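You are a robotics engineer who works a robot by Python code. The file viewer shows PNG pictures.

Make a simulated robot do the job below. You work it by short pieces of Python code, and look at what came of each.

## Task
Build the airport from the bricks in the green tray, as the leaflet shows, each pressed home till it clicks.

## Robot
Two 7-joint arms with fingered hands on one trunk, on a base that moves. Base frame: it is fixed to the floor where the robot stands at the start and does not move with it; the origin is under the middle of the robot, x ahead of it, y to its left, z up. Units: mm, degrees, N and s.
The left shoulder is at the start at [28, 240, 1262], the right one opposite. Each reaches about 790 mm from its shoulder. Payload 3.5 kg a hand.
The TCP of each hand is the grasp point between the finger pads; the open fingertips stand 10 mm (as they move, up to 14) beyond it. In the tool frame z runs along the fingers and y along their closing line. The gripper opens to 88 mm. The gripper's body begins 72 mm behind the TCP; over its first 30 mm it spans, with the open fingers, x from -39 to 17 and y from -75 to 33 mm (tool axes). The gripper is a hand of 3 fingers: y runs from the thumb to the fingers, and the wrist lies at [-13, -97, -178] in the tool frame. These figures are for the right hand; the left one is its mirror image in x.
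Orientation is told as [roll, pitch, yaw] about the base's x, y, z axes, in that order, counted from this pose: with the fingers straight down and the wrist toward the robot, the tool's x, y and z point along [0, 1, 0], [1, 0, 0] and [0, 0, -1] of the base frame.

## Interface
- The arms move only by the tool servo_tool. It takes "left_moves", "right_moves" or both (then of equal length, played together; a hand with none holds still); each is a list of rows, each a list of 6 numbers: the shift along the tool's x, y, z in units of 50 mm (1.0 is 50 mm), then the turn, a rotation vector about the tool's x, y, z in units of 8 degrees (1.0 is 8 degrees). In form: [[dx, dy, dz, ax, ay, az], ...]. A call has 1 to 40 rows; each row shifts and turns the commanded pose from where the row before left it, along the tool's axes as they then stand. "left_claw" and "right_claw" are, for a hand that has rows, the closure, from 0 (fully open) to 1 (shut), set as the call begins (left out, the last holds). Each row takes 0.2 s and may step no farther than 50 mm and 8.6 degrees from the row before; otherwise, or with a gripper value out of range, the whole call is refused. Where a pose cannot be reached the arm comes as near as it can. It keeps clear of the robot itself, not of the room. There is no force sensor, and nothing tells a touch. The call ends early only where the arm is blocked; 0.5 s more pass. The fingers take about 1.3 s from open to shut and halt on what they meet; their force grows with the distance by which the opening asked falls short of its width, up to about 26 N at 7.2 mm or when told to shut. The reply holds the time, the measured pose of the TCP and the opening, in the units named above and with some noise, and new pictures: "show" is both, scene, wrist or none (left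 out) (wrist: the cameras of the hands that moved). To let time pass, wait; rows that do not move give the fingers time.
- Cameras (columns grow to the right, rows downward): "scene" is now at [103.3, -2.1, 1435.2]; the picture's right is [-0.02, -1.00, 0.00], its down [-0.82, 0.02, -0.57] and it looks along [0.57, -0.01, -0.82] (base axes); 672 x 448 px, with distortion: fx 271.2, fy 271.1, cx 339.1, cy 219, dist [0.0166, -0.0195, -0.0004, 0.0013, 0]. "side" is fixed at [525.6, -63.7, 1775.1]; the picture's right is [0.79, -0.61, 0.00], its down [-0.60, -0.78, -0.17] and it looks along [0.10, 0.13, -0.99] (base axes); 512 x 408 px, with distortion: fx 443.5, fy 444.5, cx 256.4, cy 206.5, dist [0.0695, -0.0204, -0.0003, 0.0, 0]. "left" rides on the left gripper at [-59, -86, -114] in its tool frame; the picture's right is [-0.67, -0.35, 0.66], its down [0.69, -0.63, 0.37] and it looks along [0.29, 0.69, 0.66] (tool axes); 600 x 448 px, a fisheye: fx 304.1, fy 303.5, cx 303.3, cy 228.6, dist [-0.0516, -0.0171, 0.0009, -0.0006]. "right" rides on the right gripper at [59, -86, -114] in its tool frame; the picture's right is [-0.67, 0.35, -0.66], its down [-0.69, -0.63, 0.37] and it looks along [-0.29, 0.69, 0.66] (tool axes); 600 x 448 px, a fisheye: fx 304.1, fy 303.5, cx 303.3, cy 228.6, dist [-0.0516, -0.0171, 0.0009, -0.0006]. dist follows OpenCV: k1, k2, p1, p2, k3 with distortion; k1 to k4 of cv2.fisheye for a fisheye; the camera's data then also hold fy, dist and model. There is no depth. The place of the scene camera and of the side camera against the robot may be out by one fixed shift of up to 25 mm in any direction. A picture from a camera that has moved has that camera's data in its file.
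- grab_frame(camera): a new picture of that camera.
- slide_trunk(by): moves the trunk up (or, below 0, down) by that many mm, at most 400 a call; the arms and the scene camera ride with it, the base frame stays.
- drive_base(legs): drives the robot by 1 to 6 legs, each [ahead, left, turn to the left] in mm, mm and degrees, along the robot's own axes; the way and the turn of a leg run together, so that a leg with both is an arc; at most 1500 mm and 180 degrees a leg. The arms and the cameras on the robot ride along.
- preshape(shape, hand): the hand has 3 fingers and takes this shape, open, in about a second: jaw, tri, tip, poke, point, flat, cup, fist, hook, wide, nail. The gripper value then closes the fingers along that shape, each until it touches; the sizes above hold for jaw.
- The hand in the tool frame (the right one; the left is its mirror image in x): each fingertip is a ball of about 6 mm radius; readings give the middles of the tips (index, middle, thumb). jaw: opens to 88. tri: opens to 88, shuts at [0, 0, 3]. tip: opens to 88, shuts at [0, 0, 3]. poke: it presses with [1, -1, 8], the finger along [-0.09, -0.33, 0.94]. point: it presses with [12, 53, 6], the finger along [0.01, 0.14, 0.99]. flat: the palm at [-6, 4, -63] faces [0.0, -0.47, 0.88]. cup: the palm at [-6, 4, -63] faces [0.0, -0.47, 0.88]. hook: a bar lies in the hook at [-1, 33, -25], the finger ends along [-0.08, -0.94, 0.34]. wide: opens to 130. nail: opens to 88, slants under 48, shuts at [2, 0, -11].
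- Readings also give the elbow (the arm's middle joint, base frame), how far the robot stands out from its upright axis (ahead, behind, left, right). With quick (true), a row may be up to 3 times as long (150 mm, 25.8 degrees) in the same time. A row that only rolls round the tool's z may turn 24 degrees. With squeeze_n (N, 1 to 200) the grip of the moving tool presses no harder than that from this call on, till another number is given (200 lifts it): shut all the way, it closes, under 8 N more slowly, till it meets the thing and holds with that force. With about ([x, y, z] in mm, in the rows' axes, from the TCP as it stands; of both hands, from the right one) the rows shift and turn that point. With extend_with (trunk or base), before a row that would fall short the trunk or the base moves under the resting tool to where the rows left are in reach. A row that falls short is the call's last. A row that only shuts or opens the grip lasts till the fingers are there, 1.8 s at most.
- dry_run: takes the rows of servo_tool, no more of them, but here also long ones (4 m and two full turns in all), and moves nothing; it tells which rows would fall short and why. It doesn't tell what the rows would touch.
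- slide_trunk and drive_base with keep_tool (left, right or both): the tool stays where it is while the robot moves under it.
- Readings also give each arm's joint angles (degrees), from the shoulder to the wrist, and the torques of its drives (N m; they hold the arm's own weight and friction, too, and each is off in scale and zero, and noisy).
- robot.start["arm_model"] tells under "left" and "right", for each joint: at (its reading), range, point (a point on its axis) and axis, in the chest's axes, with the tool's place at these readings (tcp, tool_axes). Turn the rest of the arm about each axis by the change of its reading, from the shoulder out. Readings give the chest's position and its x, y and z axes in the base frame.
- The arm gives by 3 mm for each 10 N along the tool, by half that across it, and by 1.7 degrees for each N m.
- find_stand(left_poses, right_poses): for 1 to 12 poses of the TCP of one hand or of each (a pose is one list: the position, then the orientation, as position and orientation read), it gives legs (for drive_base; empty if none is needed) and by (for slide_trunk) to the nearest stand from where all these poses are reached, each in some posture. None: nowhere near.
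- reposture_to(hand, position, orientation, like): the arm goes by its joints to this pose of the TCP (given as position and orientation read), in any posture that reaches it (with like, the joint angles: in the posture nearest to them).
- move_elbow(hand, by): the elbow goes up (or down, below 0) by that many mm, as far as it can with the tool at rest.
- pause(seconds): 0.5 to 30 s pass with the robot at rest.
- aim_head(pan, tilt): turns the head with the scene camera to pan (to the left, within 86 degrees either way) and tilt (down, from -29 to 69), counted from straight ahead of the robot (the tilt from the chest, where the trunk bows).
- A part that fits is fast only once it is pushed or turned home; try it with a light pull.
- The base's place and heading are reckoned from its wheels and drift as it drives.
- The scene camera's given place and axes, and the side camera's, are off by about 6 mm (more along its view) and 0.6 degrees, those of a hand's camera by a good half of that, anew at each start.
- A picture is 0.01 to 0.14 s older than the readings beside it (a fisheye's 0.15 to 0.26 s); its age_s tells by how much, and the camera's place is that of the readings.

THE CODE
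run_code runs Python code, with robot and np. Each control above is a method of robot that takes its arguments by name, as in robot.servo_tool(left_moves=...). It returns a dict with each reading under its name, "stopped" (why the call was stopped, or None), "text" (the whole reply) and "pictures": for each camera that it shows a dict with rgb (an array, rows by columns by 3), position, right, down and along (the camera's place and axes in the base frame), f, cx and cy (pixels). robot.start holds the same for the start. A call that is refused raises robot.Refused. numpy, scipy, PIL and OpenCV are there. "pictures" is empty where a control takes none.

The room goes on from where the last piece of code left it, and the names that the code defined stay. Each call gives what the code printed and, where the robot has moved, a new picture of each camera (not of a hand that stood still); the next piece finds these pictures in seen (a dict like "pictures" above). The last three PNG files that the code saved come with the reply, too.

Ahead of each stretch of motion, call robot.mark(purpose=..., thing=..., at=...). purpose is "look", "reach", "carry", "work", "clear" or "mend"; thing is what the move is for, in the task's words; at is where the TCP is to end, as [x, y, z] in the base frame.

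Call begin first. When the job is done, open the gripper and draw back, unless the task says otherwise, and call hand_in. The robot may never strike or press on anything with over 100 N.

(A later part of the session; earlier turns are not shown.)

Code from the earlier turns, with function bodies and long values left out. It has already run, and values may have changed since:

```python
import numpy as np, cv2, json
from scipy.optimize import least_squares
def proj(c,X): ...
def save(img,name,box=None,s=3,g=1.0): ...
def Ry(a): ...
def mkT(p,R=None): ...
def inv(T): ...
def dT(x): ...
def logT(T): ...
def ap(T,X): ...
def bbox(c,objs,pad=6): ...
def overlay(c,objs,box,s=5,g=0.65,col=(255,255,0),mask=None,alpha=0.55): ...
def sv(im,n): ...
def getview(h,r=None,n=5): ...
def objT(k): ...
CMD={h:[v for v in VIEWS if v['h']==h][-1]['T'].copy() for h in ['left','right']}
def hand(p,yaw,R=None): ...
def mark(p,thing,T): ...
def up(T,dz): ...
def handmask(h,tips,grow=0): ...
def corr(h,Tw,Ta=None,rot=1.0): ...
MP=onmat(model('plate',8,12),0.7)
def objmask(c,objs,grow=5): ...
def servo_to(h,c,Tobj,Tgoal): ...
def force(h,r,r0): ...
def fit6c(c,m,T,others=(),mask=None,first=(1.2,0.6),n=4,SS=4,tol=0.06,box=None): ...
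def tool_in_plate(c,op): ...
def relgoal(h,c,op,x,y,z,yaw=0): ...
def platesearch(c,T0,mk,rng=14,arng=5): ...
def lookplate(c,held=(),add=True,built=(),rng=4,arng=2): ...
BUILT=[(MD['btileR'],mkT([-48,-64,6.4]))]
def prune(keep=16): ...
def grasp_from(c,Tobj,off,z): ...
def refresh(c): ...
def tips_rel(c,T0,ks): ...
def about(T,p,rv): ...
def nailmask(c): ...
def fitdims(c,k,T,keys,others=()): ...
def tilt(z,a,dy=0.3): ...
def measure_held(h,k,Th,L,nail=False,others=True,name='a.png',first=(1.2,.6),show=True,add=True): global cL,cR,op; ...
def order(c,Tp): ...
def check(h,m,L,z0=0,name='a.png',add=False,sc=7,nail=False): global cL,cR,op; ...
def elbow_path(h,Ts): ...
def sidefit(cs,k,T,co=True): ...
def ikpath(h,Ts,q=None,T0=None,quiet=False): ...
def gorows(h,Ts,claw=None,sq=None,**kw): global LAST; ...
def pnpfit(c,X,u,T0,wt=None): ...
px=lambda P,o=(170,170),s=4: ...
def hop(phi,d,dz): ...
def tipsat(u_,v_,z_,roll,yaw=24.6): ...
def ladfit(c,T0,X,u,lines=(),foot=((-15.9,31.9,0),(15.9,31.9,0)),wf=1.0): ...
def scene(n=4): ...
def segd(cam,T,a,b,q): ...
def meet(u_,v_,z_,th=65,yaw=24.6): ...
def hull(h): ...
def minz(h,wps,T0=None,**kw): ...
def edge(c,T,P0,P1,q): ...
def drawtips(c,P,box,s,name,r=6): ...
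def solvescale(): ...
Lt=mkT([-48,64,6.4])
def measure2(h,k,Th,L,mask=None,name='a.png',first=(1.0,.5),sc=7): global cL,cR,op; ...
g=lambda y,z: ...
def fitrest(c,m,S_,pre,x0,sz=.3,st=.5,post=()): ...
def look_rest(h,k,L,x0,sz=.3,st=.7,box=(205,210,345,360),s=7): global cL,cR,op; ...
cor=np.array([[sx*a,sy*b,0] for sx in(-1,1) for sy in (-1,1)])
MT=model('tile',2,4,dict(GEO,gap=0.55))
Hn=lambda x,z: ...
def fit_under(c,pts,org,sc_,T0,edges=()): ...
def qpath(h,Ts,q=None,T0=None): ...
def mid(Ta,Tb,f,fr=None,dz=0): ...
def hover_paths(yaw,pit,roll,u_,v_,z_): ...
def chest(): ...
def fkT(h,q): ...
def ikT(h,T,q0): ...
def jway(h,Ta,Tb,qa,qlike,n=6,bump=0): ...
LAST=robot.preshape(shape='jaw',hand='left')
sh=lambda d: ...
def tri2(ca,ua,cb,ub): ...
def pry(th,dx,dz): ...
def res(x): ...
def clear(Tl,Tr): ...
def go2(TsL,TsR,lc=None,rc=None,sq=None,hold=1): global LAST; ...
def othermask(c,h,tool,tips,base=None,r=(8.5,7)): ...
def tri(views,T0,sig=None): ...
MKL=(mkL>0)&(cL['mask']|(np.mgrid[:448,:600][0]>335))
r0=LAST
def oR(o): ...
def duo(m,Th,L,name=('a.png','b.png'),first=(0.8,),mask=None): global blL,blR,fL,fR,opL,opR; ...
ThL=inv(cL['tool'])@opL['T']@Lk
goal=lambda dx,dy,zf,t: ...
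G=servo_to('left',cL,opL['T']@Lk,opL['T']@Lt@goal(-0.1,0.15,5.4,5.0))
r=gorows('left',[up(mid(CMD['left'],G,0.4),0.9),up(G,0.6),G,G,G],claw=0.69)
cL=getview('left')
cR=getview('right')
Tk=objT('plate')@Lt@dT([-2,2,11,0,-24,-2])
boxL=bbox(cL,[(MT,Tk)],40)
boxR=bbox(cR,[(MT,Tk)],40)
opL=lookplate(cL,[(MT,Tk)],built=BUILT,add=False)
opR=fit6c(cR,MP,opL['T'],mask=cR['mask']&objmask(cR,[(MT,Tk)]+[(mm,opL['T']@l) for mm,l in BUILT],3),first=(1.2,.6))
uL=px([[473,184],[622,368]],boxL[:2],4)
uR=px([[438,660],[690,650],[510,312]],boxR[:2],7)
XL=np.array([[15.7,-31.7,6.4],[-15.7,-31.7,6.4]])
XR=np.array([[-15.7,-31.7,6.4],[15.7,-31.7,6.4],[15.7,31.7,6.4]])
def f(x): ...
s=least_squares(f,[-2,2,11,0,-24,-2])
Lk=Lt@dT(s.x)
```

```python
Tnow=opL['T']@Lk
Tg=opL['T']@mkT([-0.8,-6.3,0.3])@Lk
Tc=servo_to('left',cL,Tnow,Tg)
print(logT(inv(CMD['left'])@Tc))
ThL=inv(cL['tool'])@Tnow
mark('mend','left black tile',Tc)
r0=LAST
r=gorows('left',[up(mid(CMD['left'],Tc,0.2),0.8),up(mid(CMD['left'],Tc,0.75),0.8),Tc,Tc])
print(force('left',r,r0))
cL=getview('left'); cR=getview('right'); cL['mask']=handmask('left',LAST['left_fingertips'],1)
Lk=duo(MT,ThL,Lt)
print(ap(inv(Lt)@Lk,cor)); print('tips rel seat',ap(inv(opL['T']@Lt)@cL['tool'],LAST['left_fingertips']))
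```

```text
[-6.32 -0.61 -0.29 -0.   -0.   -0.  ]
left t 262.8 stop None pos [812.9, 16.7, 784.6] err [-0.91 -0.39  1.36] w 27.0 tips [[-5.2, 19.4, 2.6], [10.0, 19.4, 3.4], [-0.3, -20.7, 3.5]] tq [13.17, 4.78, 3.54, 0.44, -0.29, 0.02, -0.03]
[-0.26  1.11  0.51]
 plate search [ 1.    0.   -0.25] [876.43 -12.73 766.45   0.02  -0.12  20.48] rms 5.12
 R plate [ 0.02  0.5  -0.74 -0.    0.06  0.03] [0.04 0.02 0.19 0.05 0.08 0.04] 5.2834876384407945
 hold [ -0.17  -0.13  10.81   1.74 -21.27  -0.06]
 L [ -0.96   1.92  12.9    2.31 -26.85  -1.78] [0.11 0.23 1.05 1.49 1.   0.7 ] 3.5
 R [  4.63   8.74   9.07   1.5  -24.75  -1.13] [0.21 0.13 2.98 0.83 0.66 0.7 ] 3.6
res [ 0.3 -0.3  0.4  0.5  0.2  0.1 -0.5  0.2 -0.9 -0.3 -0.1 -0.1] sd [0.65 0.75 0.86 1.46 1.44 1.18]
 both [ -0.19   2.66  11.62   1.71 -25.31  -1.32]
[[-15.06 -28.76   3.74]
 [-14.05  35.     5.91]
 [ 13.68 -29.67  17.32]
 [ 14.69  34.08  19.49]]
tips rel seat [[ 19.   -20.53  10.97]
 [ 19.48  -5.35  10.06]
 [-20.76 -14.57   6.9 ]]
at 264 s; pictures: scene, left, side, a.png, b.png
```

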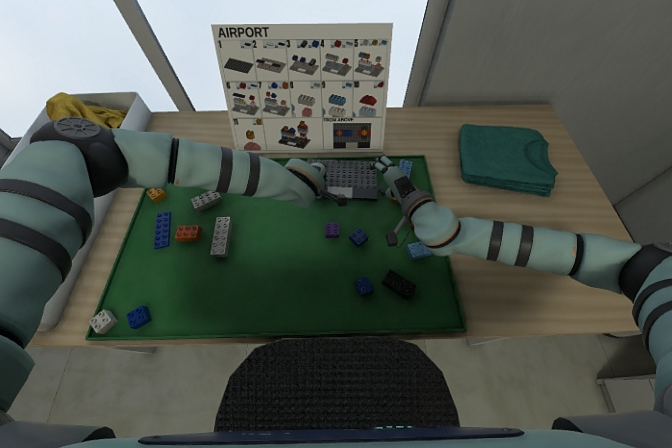

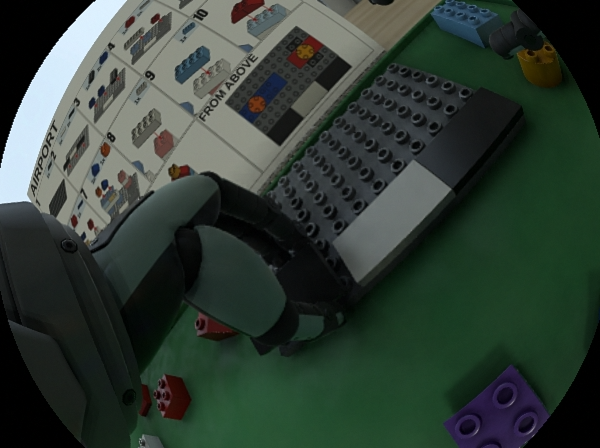

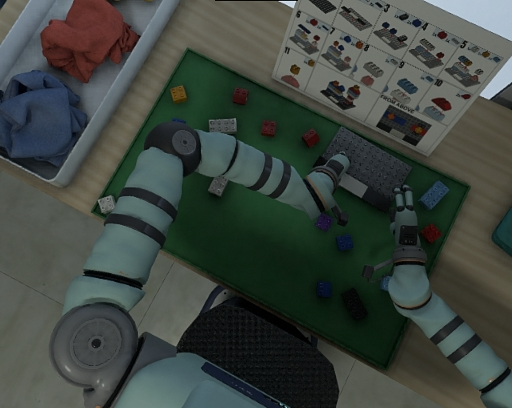

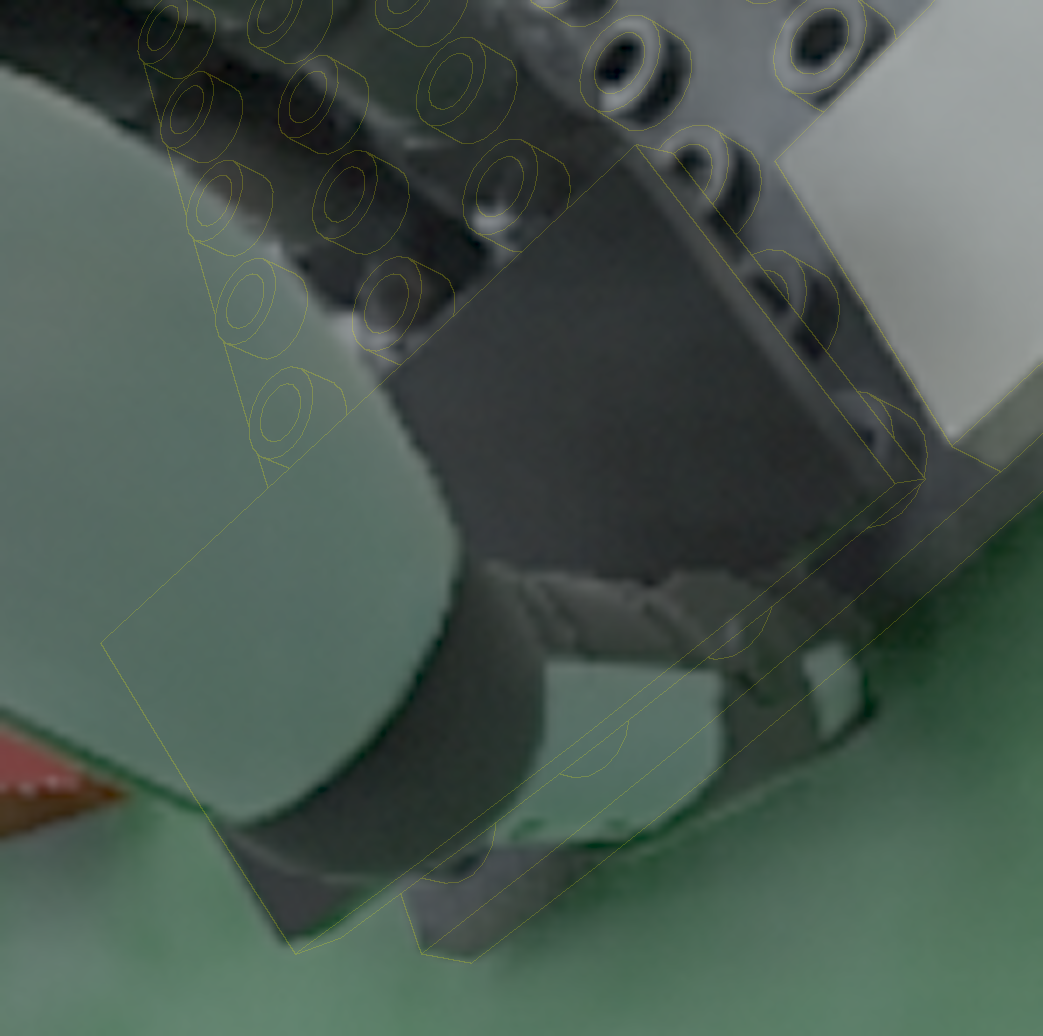

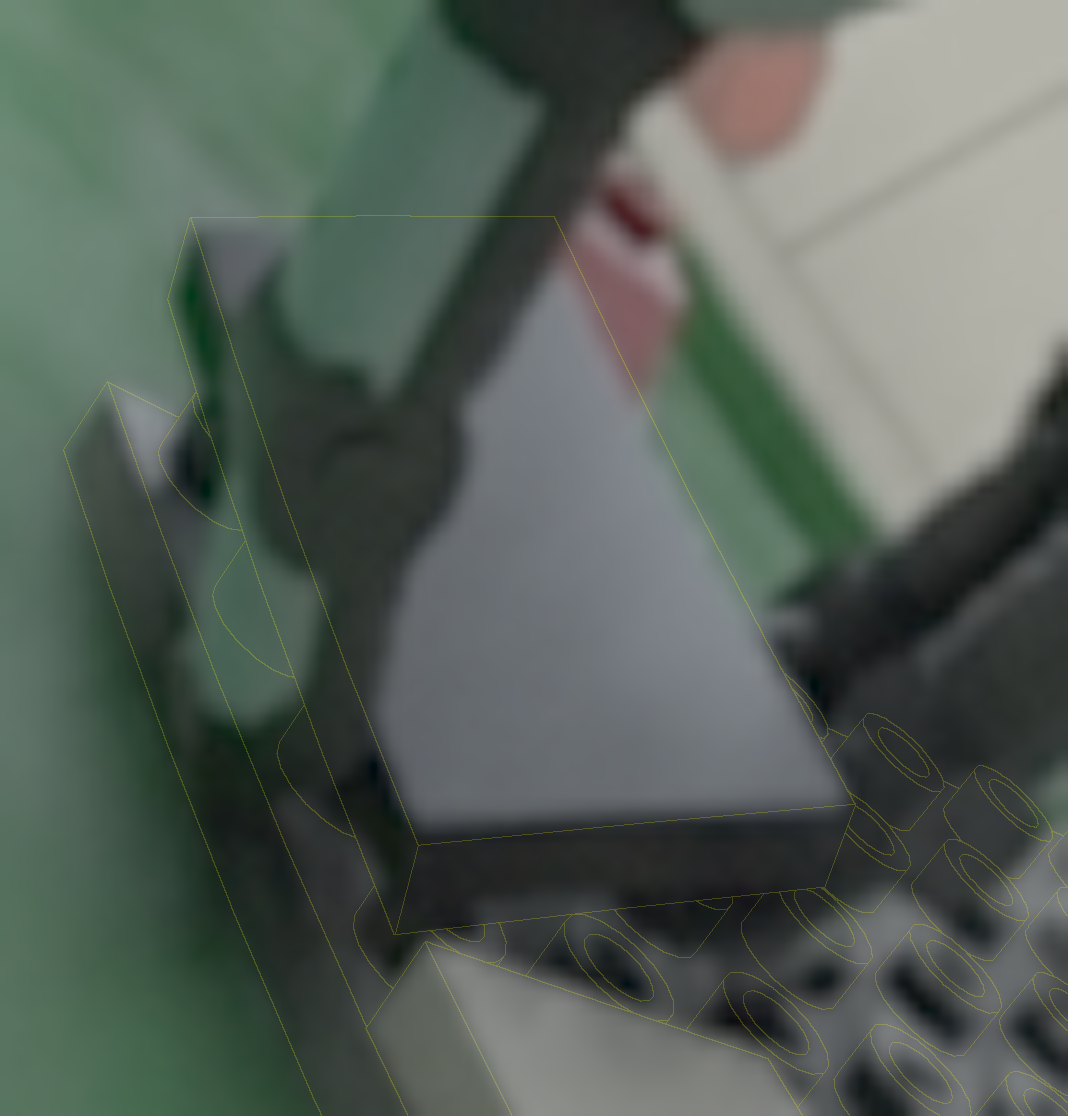

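```python
cL=getview('left',n=8); cR=getview('right',n=8); cL['mask']=handmask('left',LAST['left_fingertips'],1)
boxL=[250,215,380,365]; boxR=[55,125,150,225]
save(cL['rgb'],'a.png',boxL,7,0.45); save(cR['rgb'],'b.png',boxR,11,0.5)
```

```text
at 269 s; pictures: a.png, b.png
```

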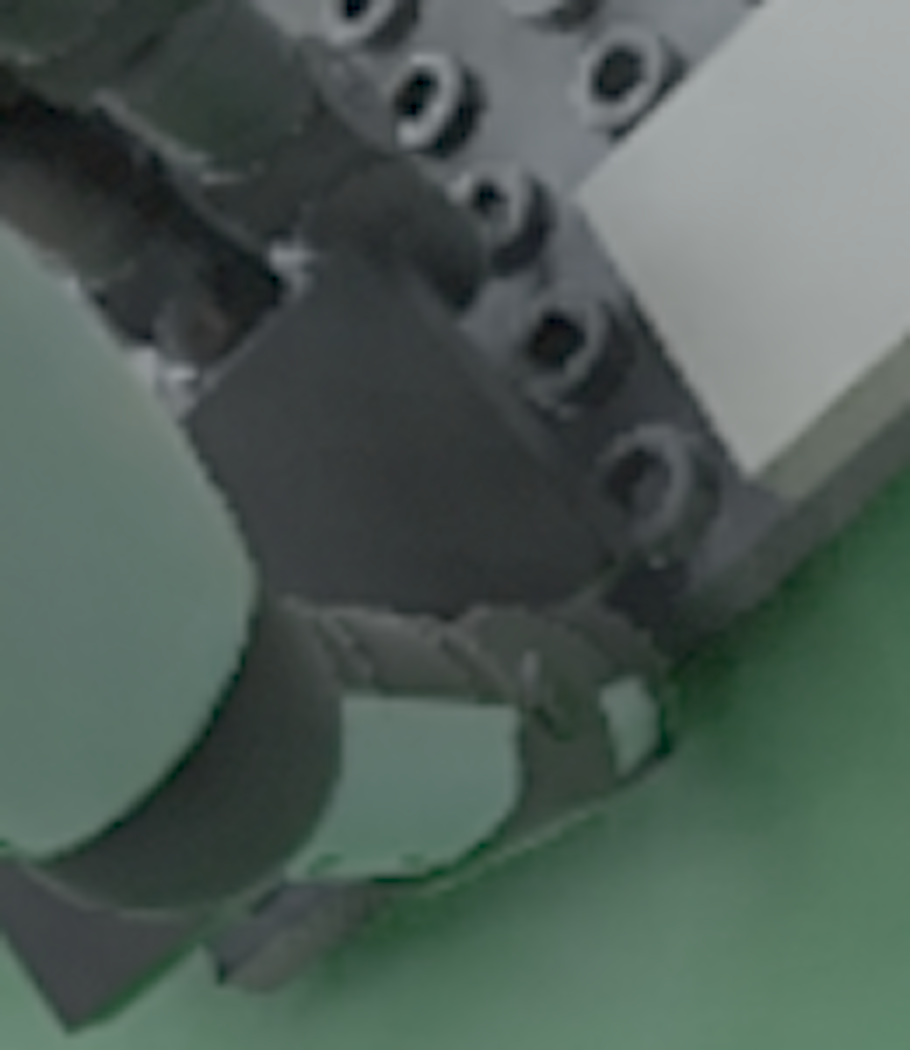

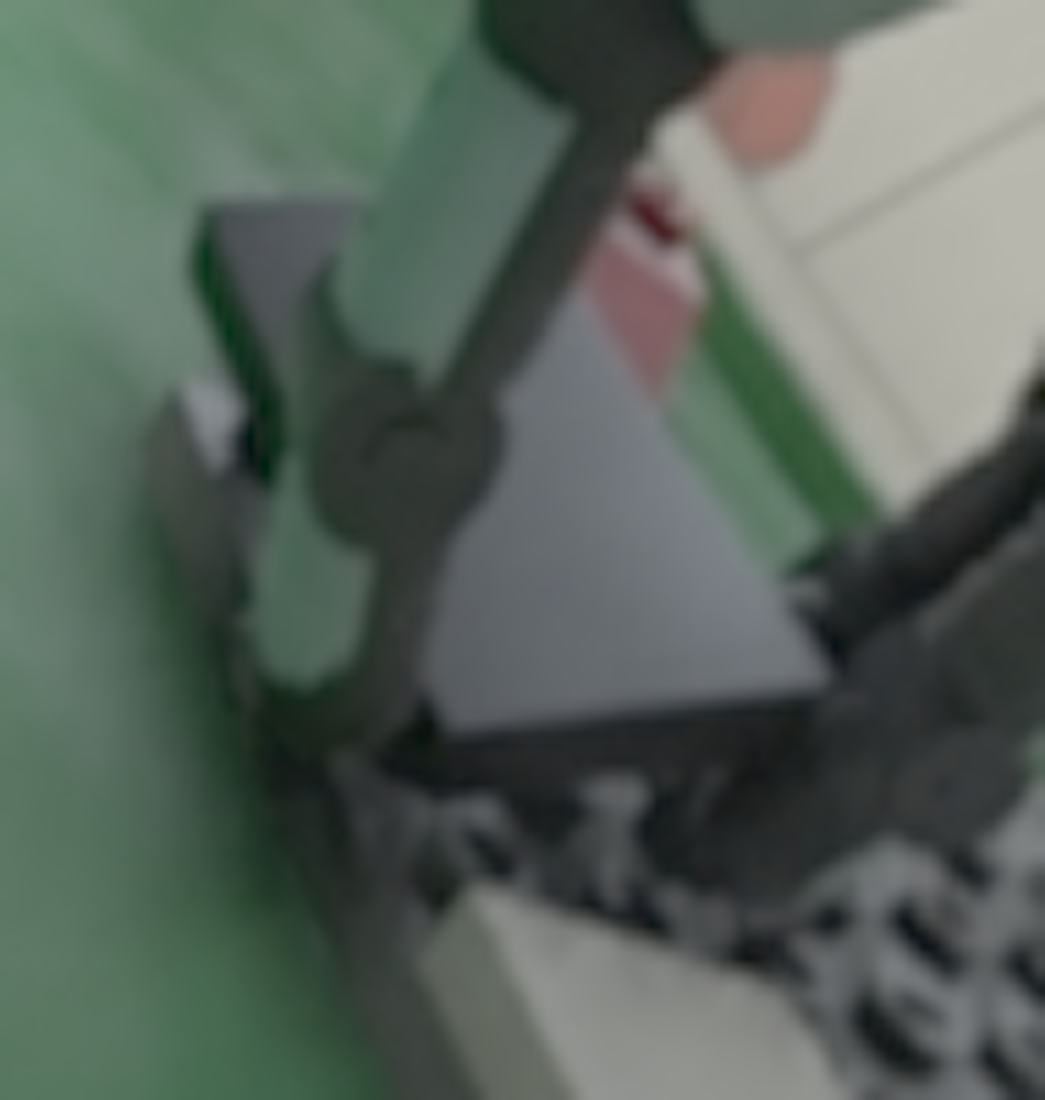

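```python
uL=px([[385,250],[622,548],[72,1033]],boxL[:2],7); uR=px([[450,738],[838,688],[205,208]],boxR[:2],11)
XL=np.array([[15.7,-31.7,6.4],[-15.7,-31.7,6.4],[-15.7,31.7,6.4]]); XR=np.array([[-15.7,-31.7,6.4],[15.7,-31.7,6.4],[-15.7,31.7,6.4]])
def f(x):
    T=Lt@dT(x)
    return np.r_[((proj(cL,ap(opL['T']@T,XL))-uL)*np.array([.4,.6,1])[:,None]).ravel(),(proj(cR,ap(opR['T']@T,XR))-uR).ravel()]
s=least_squares(f,[-2,12,11,0,-24,-2]); print(s.x,s.fun.round(1))
Lk=Lt@dT(s.x); print(ap(dT(s.x),cor))
sv(overlay(cL,[(MP,opL['T']),(MT,opL['T']@Lk)],boxL,7,alpha=.3,g=0.5),'a.png'); sv(overlay(cR,[(MP,opR['T']),(MT,opR['T']@Lk)],boxR,11,alpha=.3,g=0.5),'b.png')
save(seen['left']['rgb'],'c.png',boxL,7,0.45)
print(seen['left'].keys())
```

```text
[  0.27   8.94  10.44  -0.8  -24.7    0.8 ] [-1.6 -1.2  0.2  0.8  0.4  0.2 -0.2 -0.1 -0.   0.6  0.5 -0.2]
[[-13.84 -23.21   4.32]
 [-14.51  40.58   3.27]
 [ 15.05 -22.69  17.6 ]
 [ 14.38  41.1   16.56]]
dict_keys(['position', 'right', 'down', 'along', 'f', 'cx', 'cy', 'fy', 'dist', 'model', 'age_s', 'rgb'])
at 269 s; pictures: a.png, b.png, c.png
```

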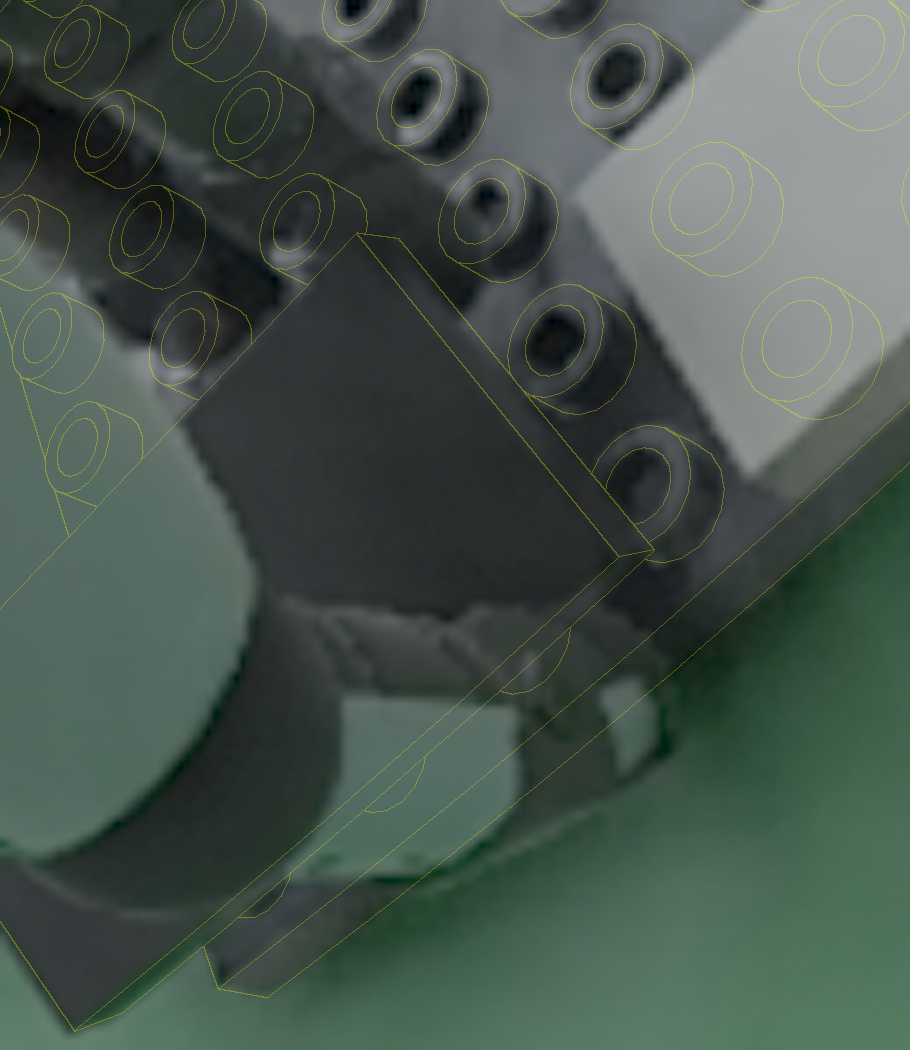

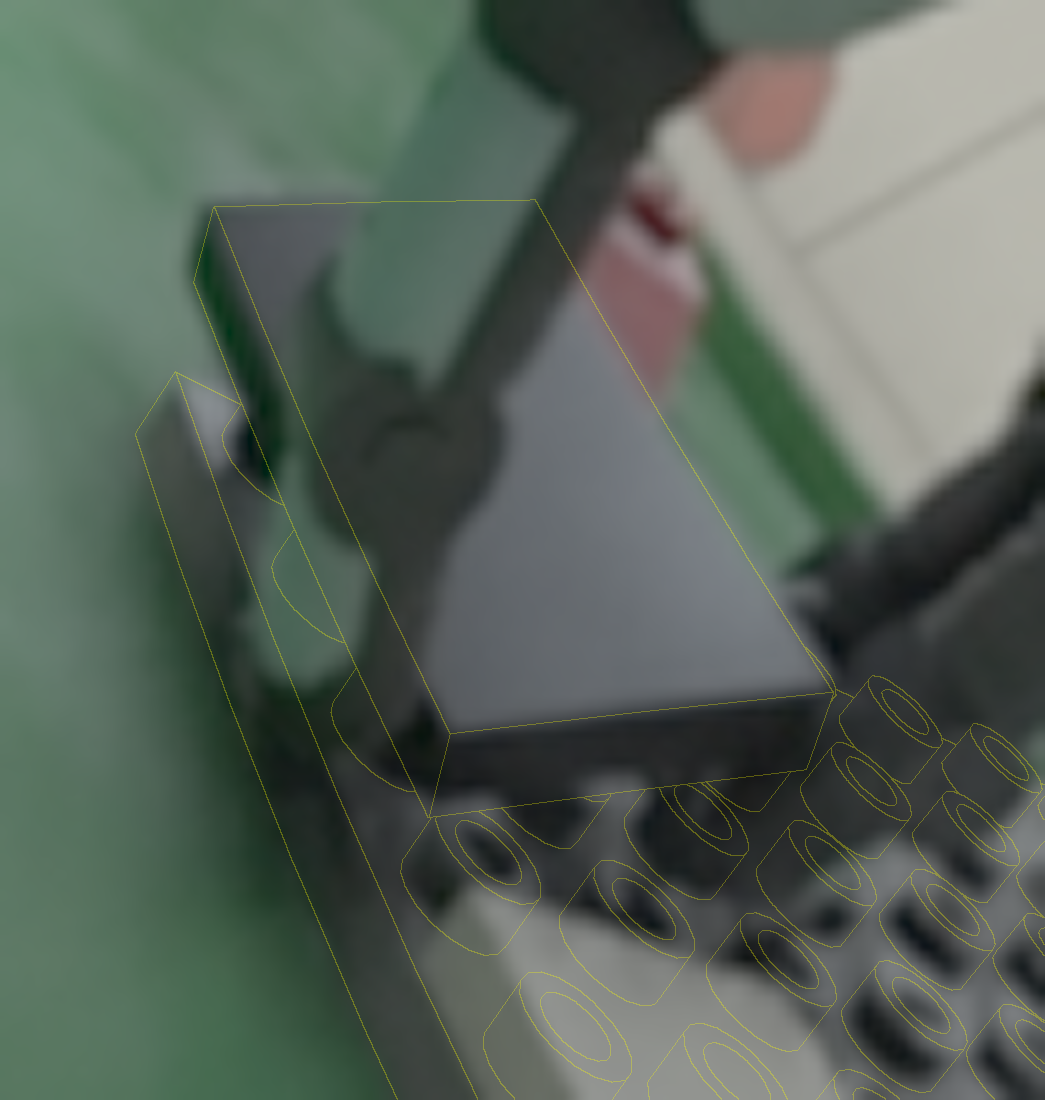

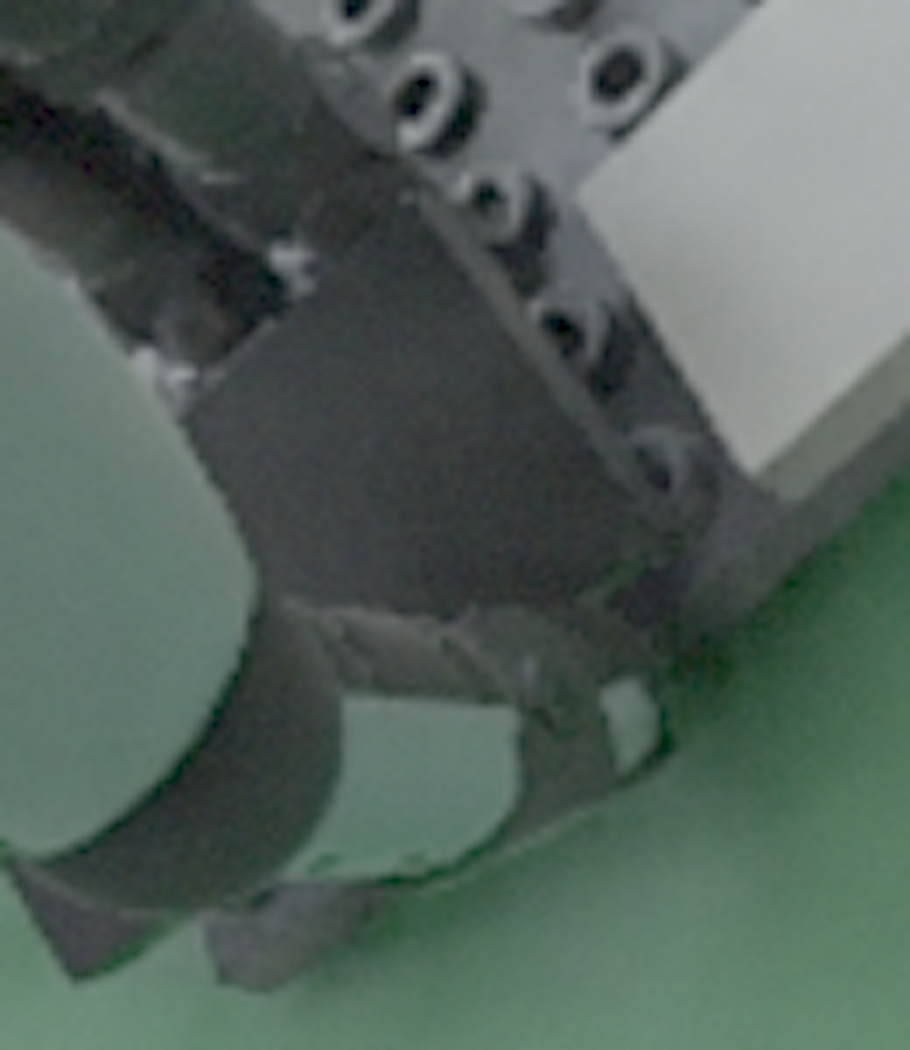

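```python
S_=opL['T']@Lt
T1=corr('left',S_@mkT([-0.4,-11.6,0.6])@inv(S_)@cL['tool'],Ta=cL['tool'])
Tcage=corr('left',S_@hand([0.1,5.6,12.2],0,Ry(-1.5)),Ta=cL['tool'])
mark('mend','left black tile',Tcage)
gorows('left',[mid(CMD['left'],T1,0.6),T1])
gorows('left',[T1,T1,T1,up(mid(T1,Tcage,0.25),1.5),up(mid(T1,Tcage,0.7),2.5),up(Tcage,1.5),Tcage],claw=0.56)
c1L=getview('left',n=1); c1R=getview('right',n=1)
gorows('left',[Tcage,Tcage],claw=0.648)
cL=getview('left',n=4); cR=getview('right',n=4); cL['mask']=handmask('left',LAST['left_fingertips'],1)
boxL=[235,180,400,365]; boxR=[45,115,160,235]
save(cL['rgb'],'a.png',boxL,6,0.45); save(cR['rgb'],'b.png',boxR,9,0.5); save(c1R['rgb'],'c.png',boxR,6,0.5)
```

```text
left t 269.8 stop None pos [817.0, 4.8, 785.1] err [-0.49 -1.29  1.26] w 27.5 tips [[-5.2, 19.4, 2.6], [10.0, 19.4, 3.4], [0.1, -19.9, 3.3]] tq [14.1, 4.18, 3.92, 0.6, -0.27, -0.09, -0.06]
left t 271.9 stop None pos [805.4, 35.7, 785.5] err [-1.75 -0.65  2.02] w 38.0 tips [[-4.1, 24.8, 2.4], [10.1, 24.8, 2.9], [-0.5, -26.3, 3.0]] tq [12.46, 5.55, 3.11, 1.04, -0.04, 0.03, 0.0]
left t 273.3 stop None pos [805.0, 34.9, 784.7] err [-2.15 -1.45  1.22] w 28.6 tips [[-4.4, 20.1, 3.0], [9.9, 21.3, 2.9], [0.1, -20.5, 1.8]] tq [12.89, 4.71, 3.32, -0.19, -0.37, -0.04, -0.02]
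at 274 s; pictures: scene, left, side, a.png, b.png, c.png
```

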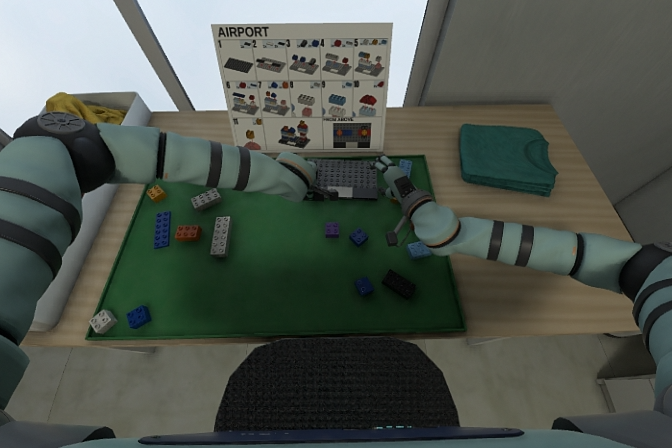

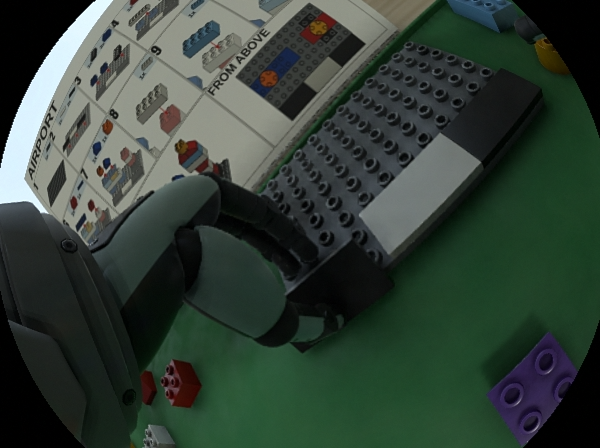

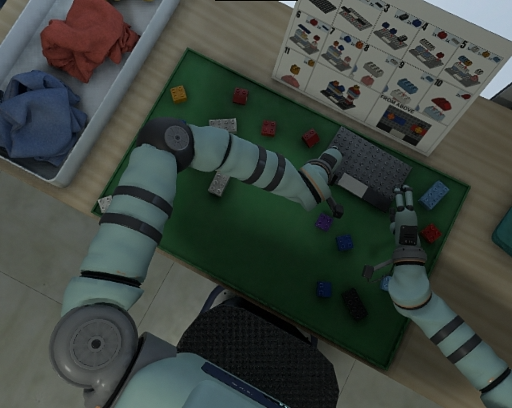

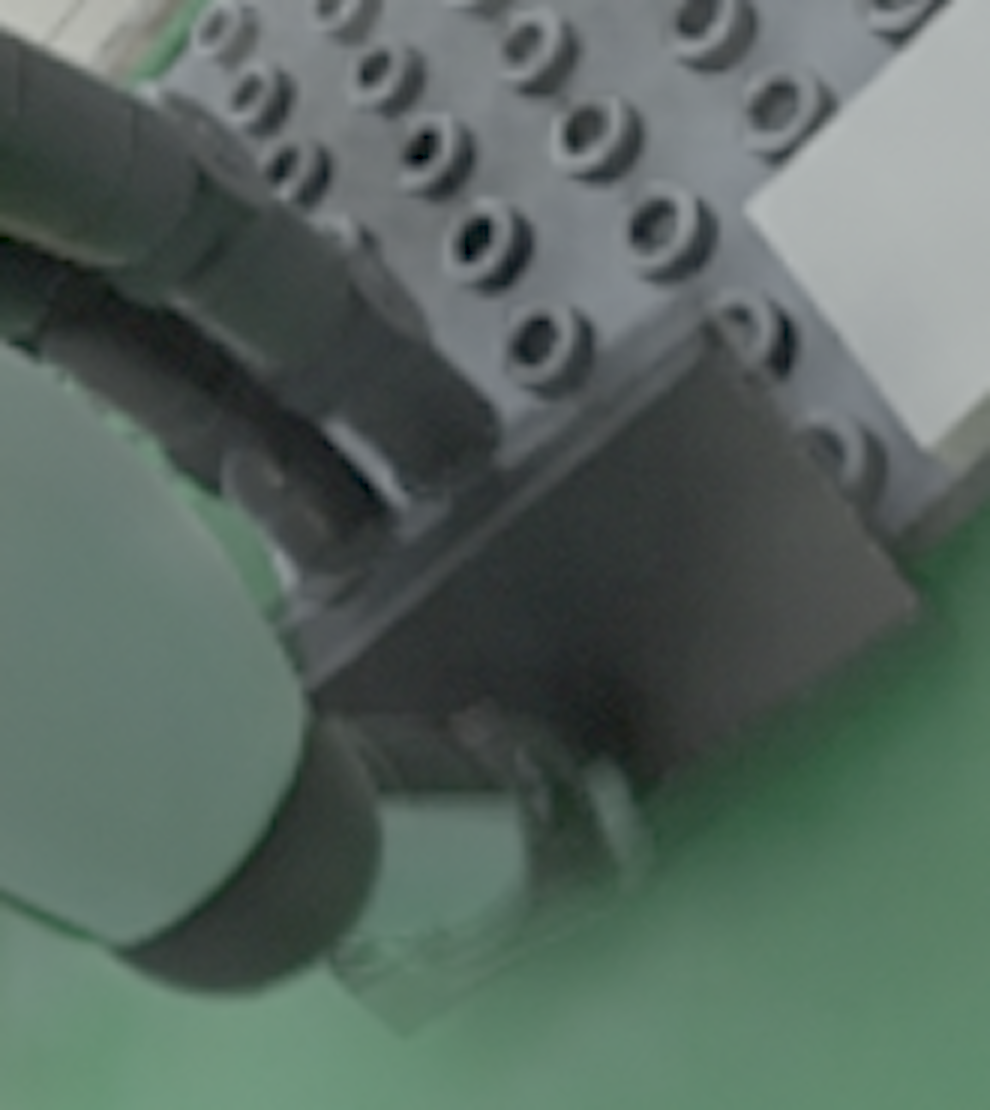

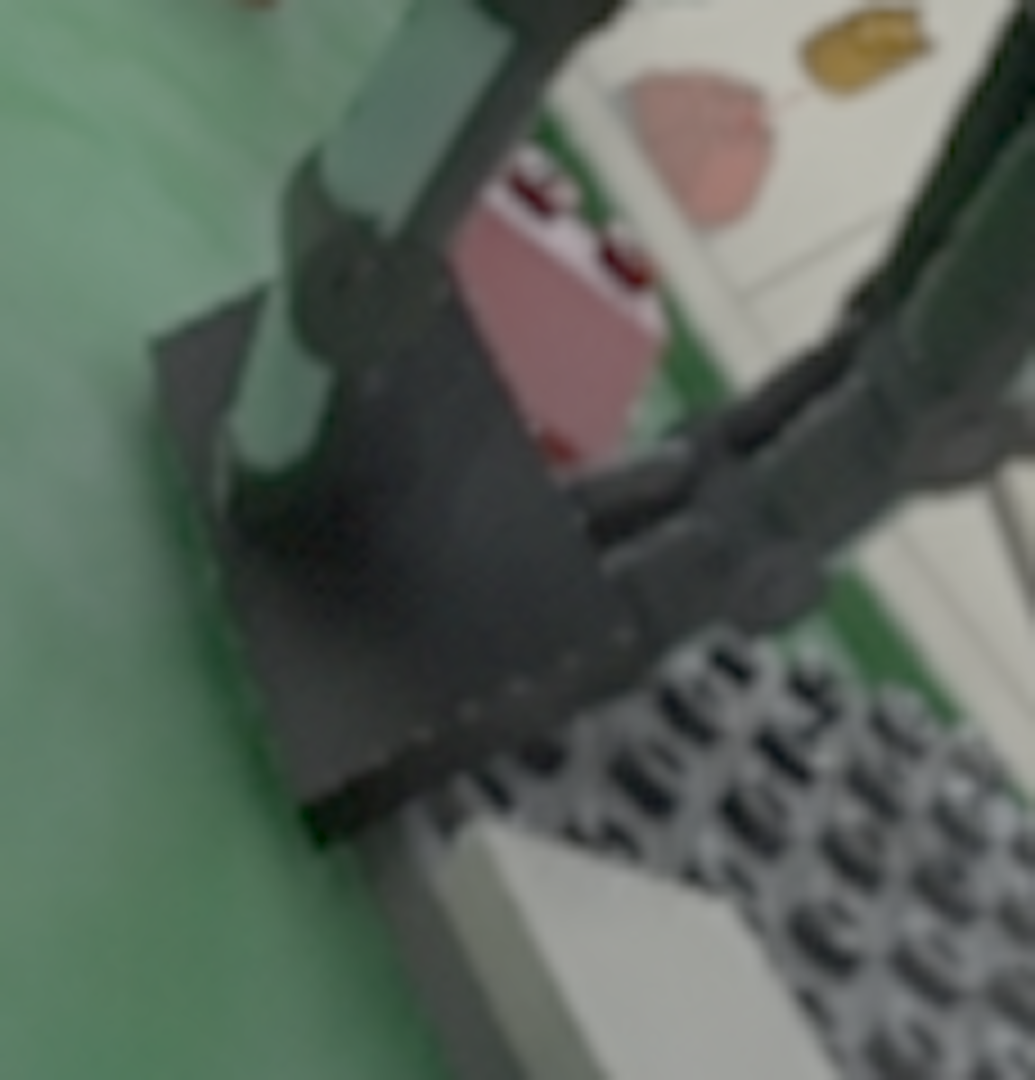

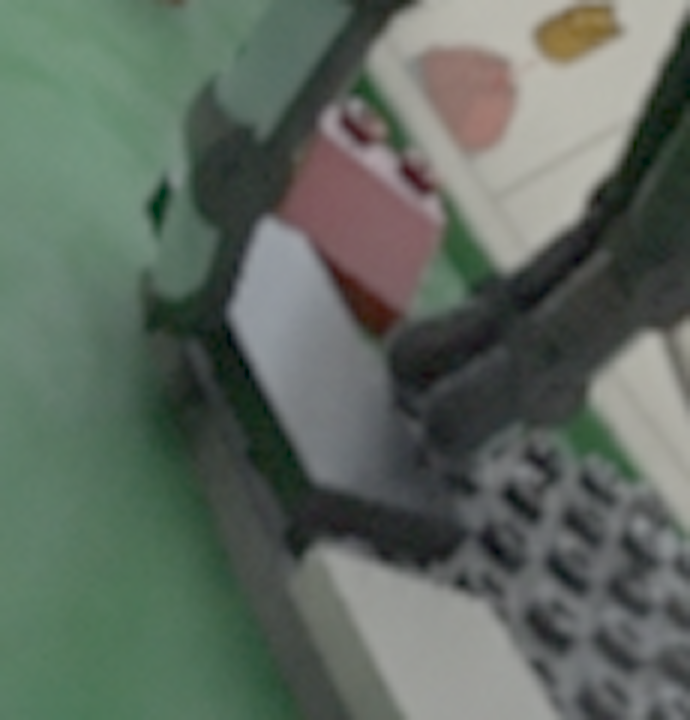

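```python
cL=getview('left',n=5); cR=getview('right',n=5); cL['mask']=handmask('left',LAST['left_fingertips'],1)
save(cL['rgb'],'a.png',boxL,6,0.45); save(cR['rgb'],'b.png',boxR,9,0.5); save(c1L['rgb'],'c.png',boxL,5,0.45)
```

```text
at 274 s; pictures: a.png, b.png, c.png
```

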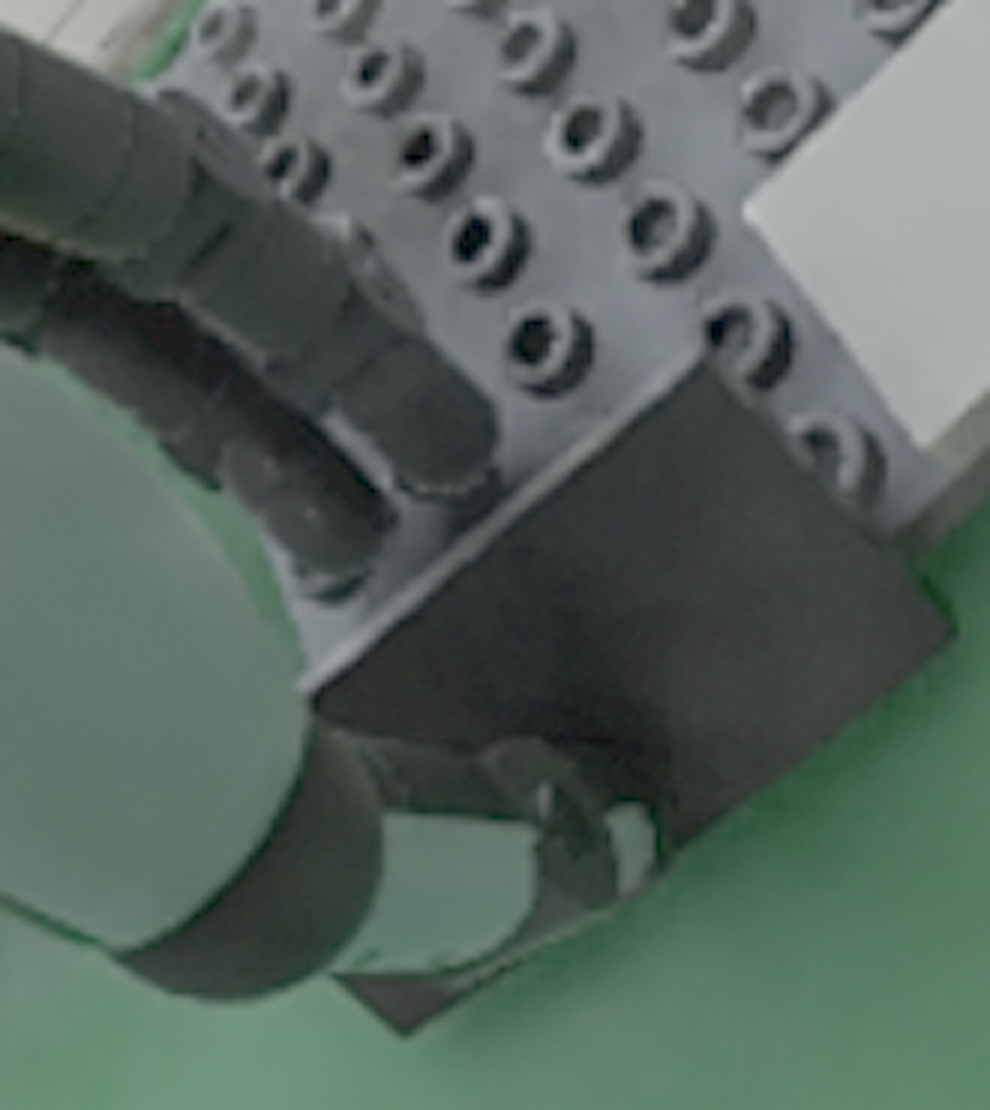

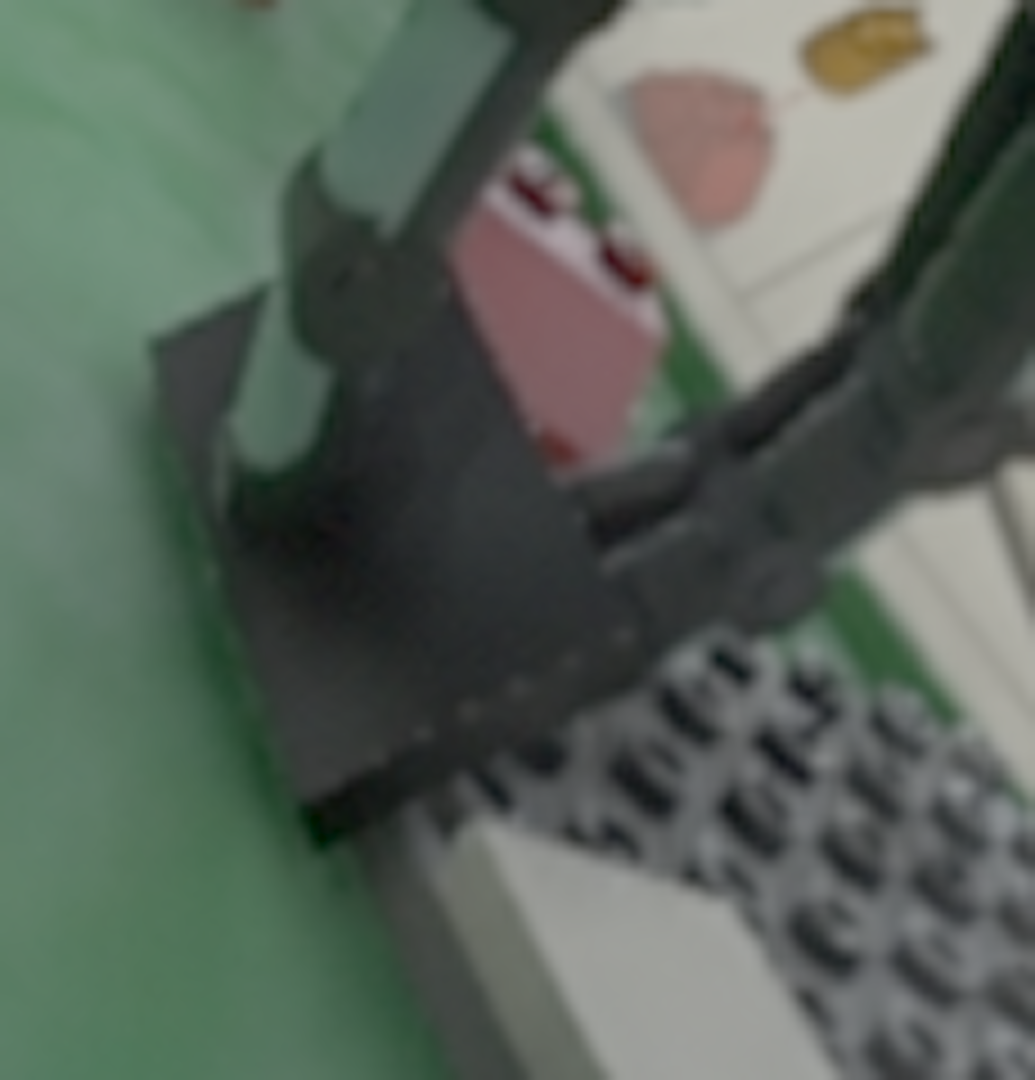

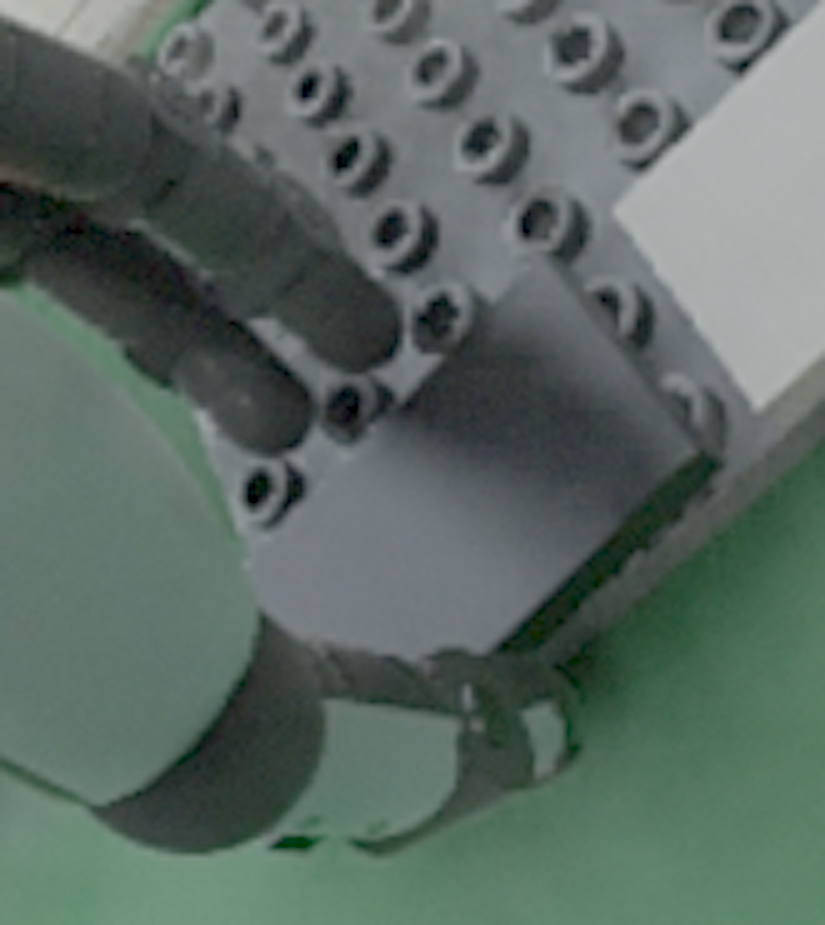

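```python
def plates(cl,cr,Tk):
    oL_=lookplate(cl,[(MT,Tk)],built=BUILT,add=False)
    cr['mask']=othermask(cr,'left',cl['tool'],LAST['left_fingertips'],handmask('right',LAST['right_fingertips'],1))
    oR_=fit6c(cr,MP,oL_['T'],mask=cr['mask']&objmask(cr,[(MT,Tk)]+[(mm,oL_['T']@l) for mm,l in BUILT],3),first=(1.2,.6)); print('R',logT(inv(oL_['T'])@oR_['T']),oR_['rms'])
    return oL_,oR_
def pickfit(views,L,x0):
    def f(x): return np.concatenate([(proj(c,ap(Tp@L@dT(x),np.array(X,float)))-u).ravel() for c,Tp,X,u in views])
    s=least_squares(f,x0); print(s.x,s.fun.round(1)); return L@dT(s.x)
FR,RR,FL,RL=[-15.7,-31.7,6.4],[15.7,-31.7,6.4],[-15.7,31.7,6.4],[15.7,31.7,6.4]
Tk=objT('plate')@Lt@dT([-13,3,3,0,-35,0])
opL,opR=plates(cL,cR,Tk)
Lk=pickfit([(cL,opL['T'],[RR,FR,FL],px([[708,350],[957,632],[405,1037]],boxL[:2],6)),(cR,opR['T'],[FR,RR,FL],px([[303,808],[635,635],[152,347]],boxR[:2],9))],Lt,[-13,3,3,0,-35,0])
print(ap(inv(Lt)@Lk,cor)); print('tips',ap(inv(opL['T']@Lt)@cL['tool'],LAST['left_fingertips']))
sv(overlay(cL,[(MP,opL['T']),(MT,opL['T']@Lk)],boxL,5,alpha=.3,g=0.5),'a.png'); sv(overlay(cR,[(MP,opR['T']),(MT,opR['T']@Lk)],boxR,8,alpha=.3,g=0.5),'b.png')
c1L['mask']=handmask('left',[[-4.1,24.8,2.4],[10.1,24.8,2.9],[-0.5,-26.3,3.0]],1)
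o1L=lookplate(c1L,[(MT,objT('plate')@Lt@dT([0,4,5,0,0,0]))],built=BUILT,add=False)
L1=pickfit([(c1L,o1L['T'],[RR,FR],px([[545,262],[703,452]],boxL[:2],5)),(cR,opR['T'],[FR,RR,RL],px([[312,483],[462,520],[300,222]],boxR[:2],6))],Lt,[0,4,5,0,0,0])
print(ap(inv(Lt)@L1,cor)); print('tips',ap(inv(o1L['T']@Lt)@c1L['tool'],[[-4.1,24.8,2.4],[10.1,24.8,2.9],[-0.5,-26.3,3.0]]))
sv(overlay(c1L,[(MP,o1L['T']),(MT,o1L['T']@L1)],boxL,5,alpha=.3,g=0.5),'c.png')
```

```text
plate search [ 0.5 -0.5  0. ] [876.55 -13.67 766.15   0.04  -0.05  20.36] rms 5.68
R [ 0.41  1.27 -0.46 -0.02  0.05  0.08] 5.74527135928562
[ -9.85   6.33   6.17   0.21 -51.01  -2.14] [-1.   0.8  0.8 -0.1  0.5 -0.4 -0.7  0.4  0.8  0.4  0.8 -0.8]
[[-20.83 -25.01  -6.79]
 [-18.85  38.75  -5.59]
 [ -0.84 -26.09  17.92]
 [  1.14  37.67  19.12]]
tips [[ 18.91   1.7    9.68]
 [ 20.03  16.01   9.79]
 [-21.73   6.01   9.75]]
 PLATE MOVED [ 0.82  3.16 -1.87  0.18  0.04  0.03]
 plate search [-1.5   4.   -0.25] [875.55  -9.67 764.19   0.17   0.07  20.55] rms 5.74
[-5.14  6.59  4.97  1.56  0.24  5.54] [-0.6 -0.1  0.3  0.1 -0.5 -0.7  0.8  1.3 -0.4 -0.3]
[[-17.89 -26.68   4.14]
 [-24.05  36.79   5.89]
 [ 13.76 -23.61   4.05]
 [  7.6   39.87   5.79]]
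tips [[ 24.53  -1.26  12.78]
 [ 24.52  12.94  12.22]
 [-26.53   2.22  10.56]]
at 274 s; pictures: a.png, b.png, c.png
```

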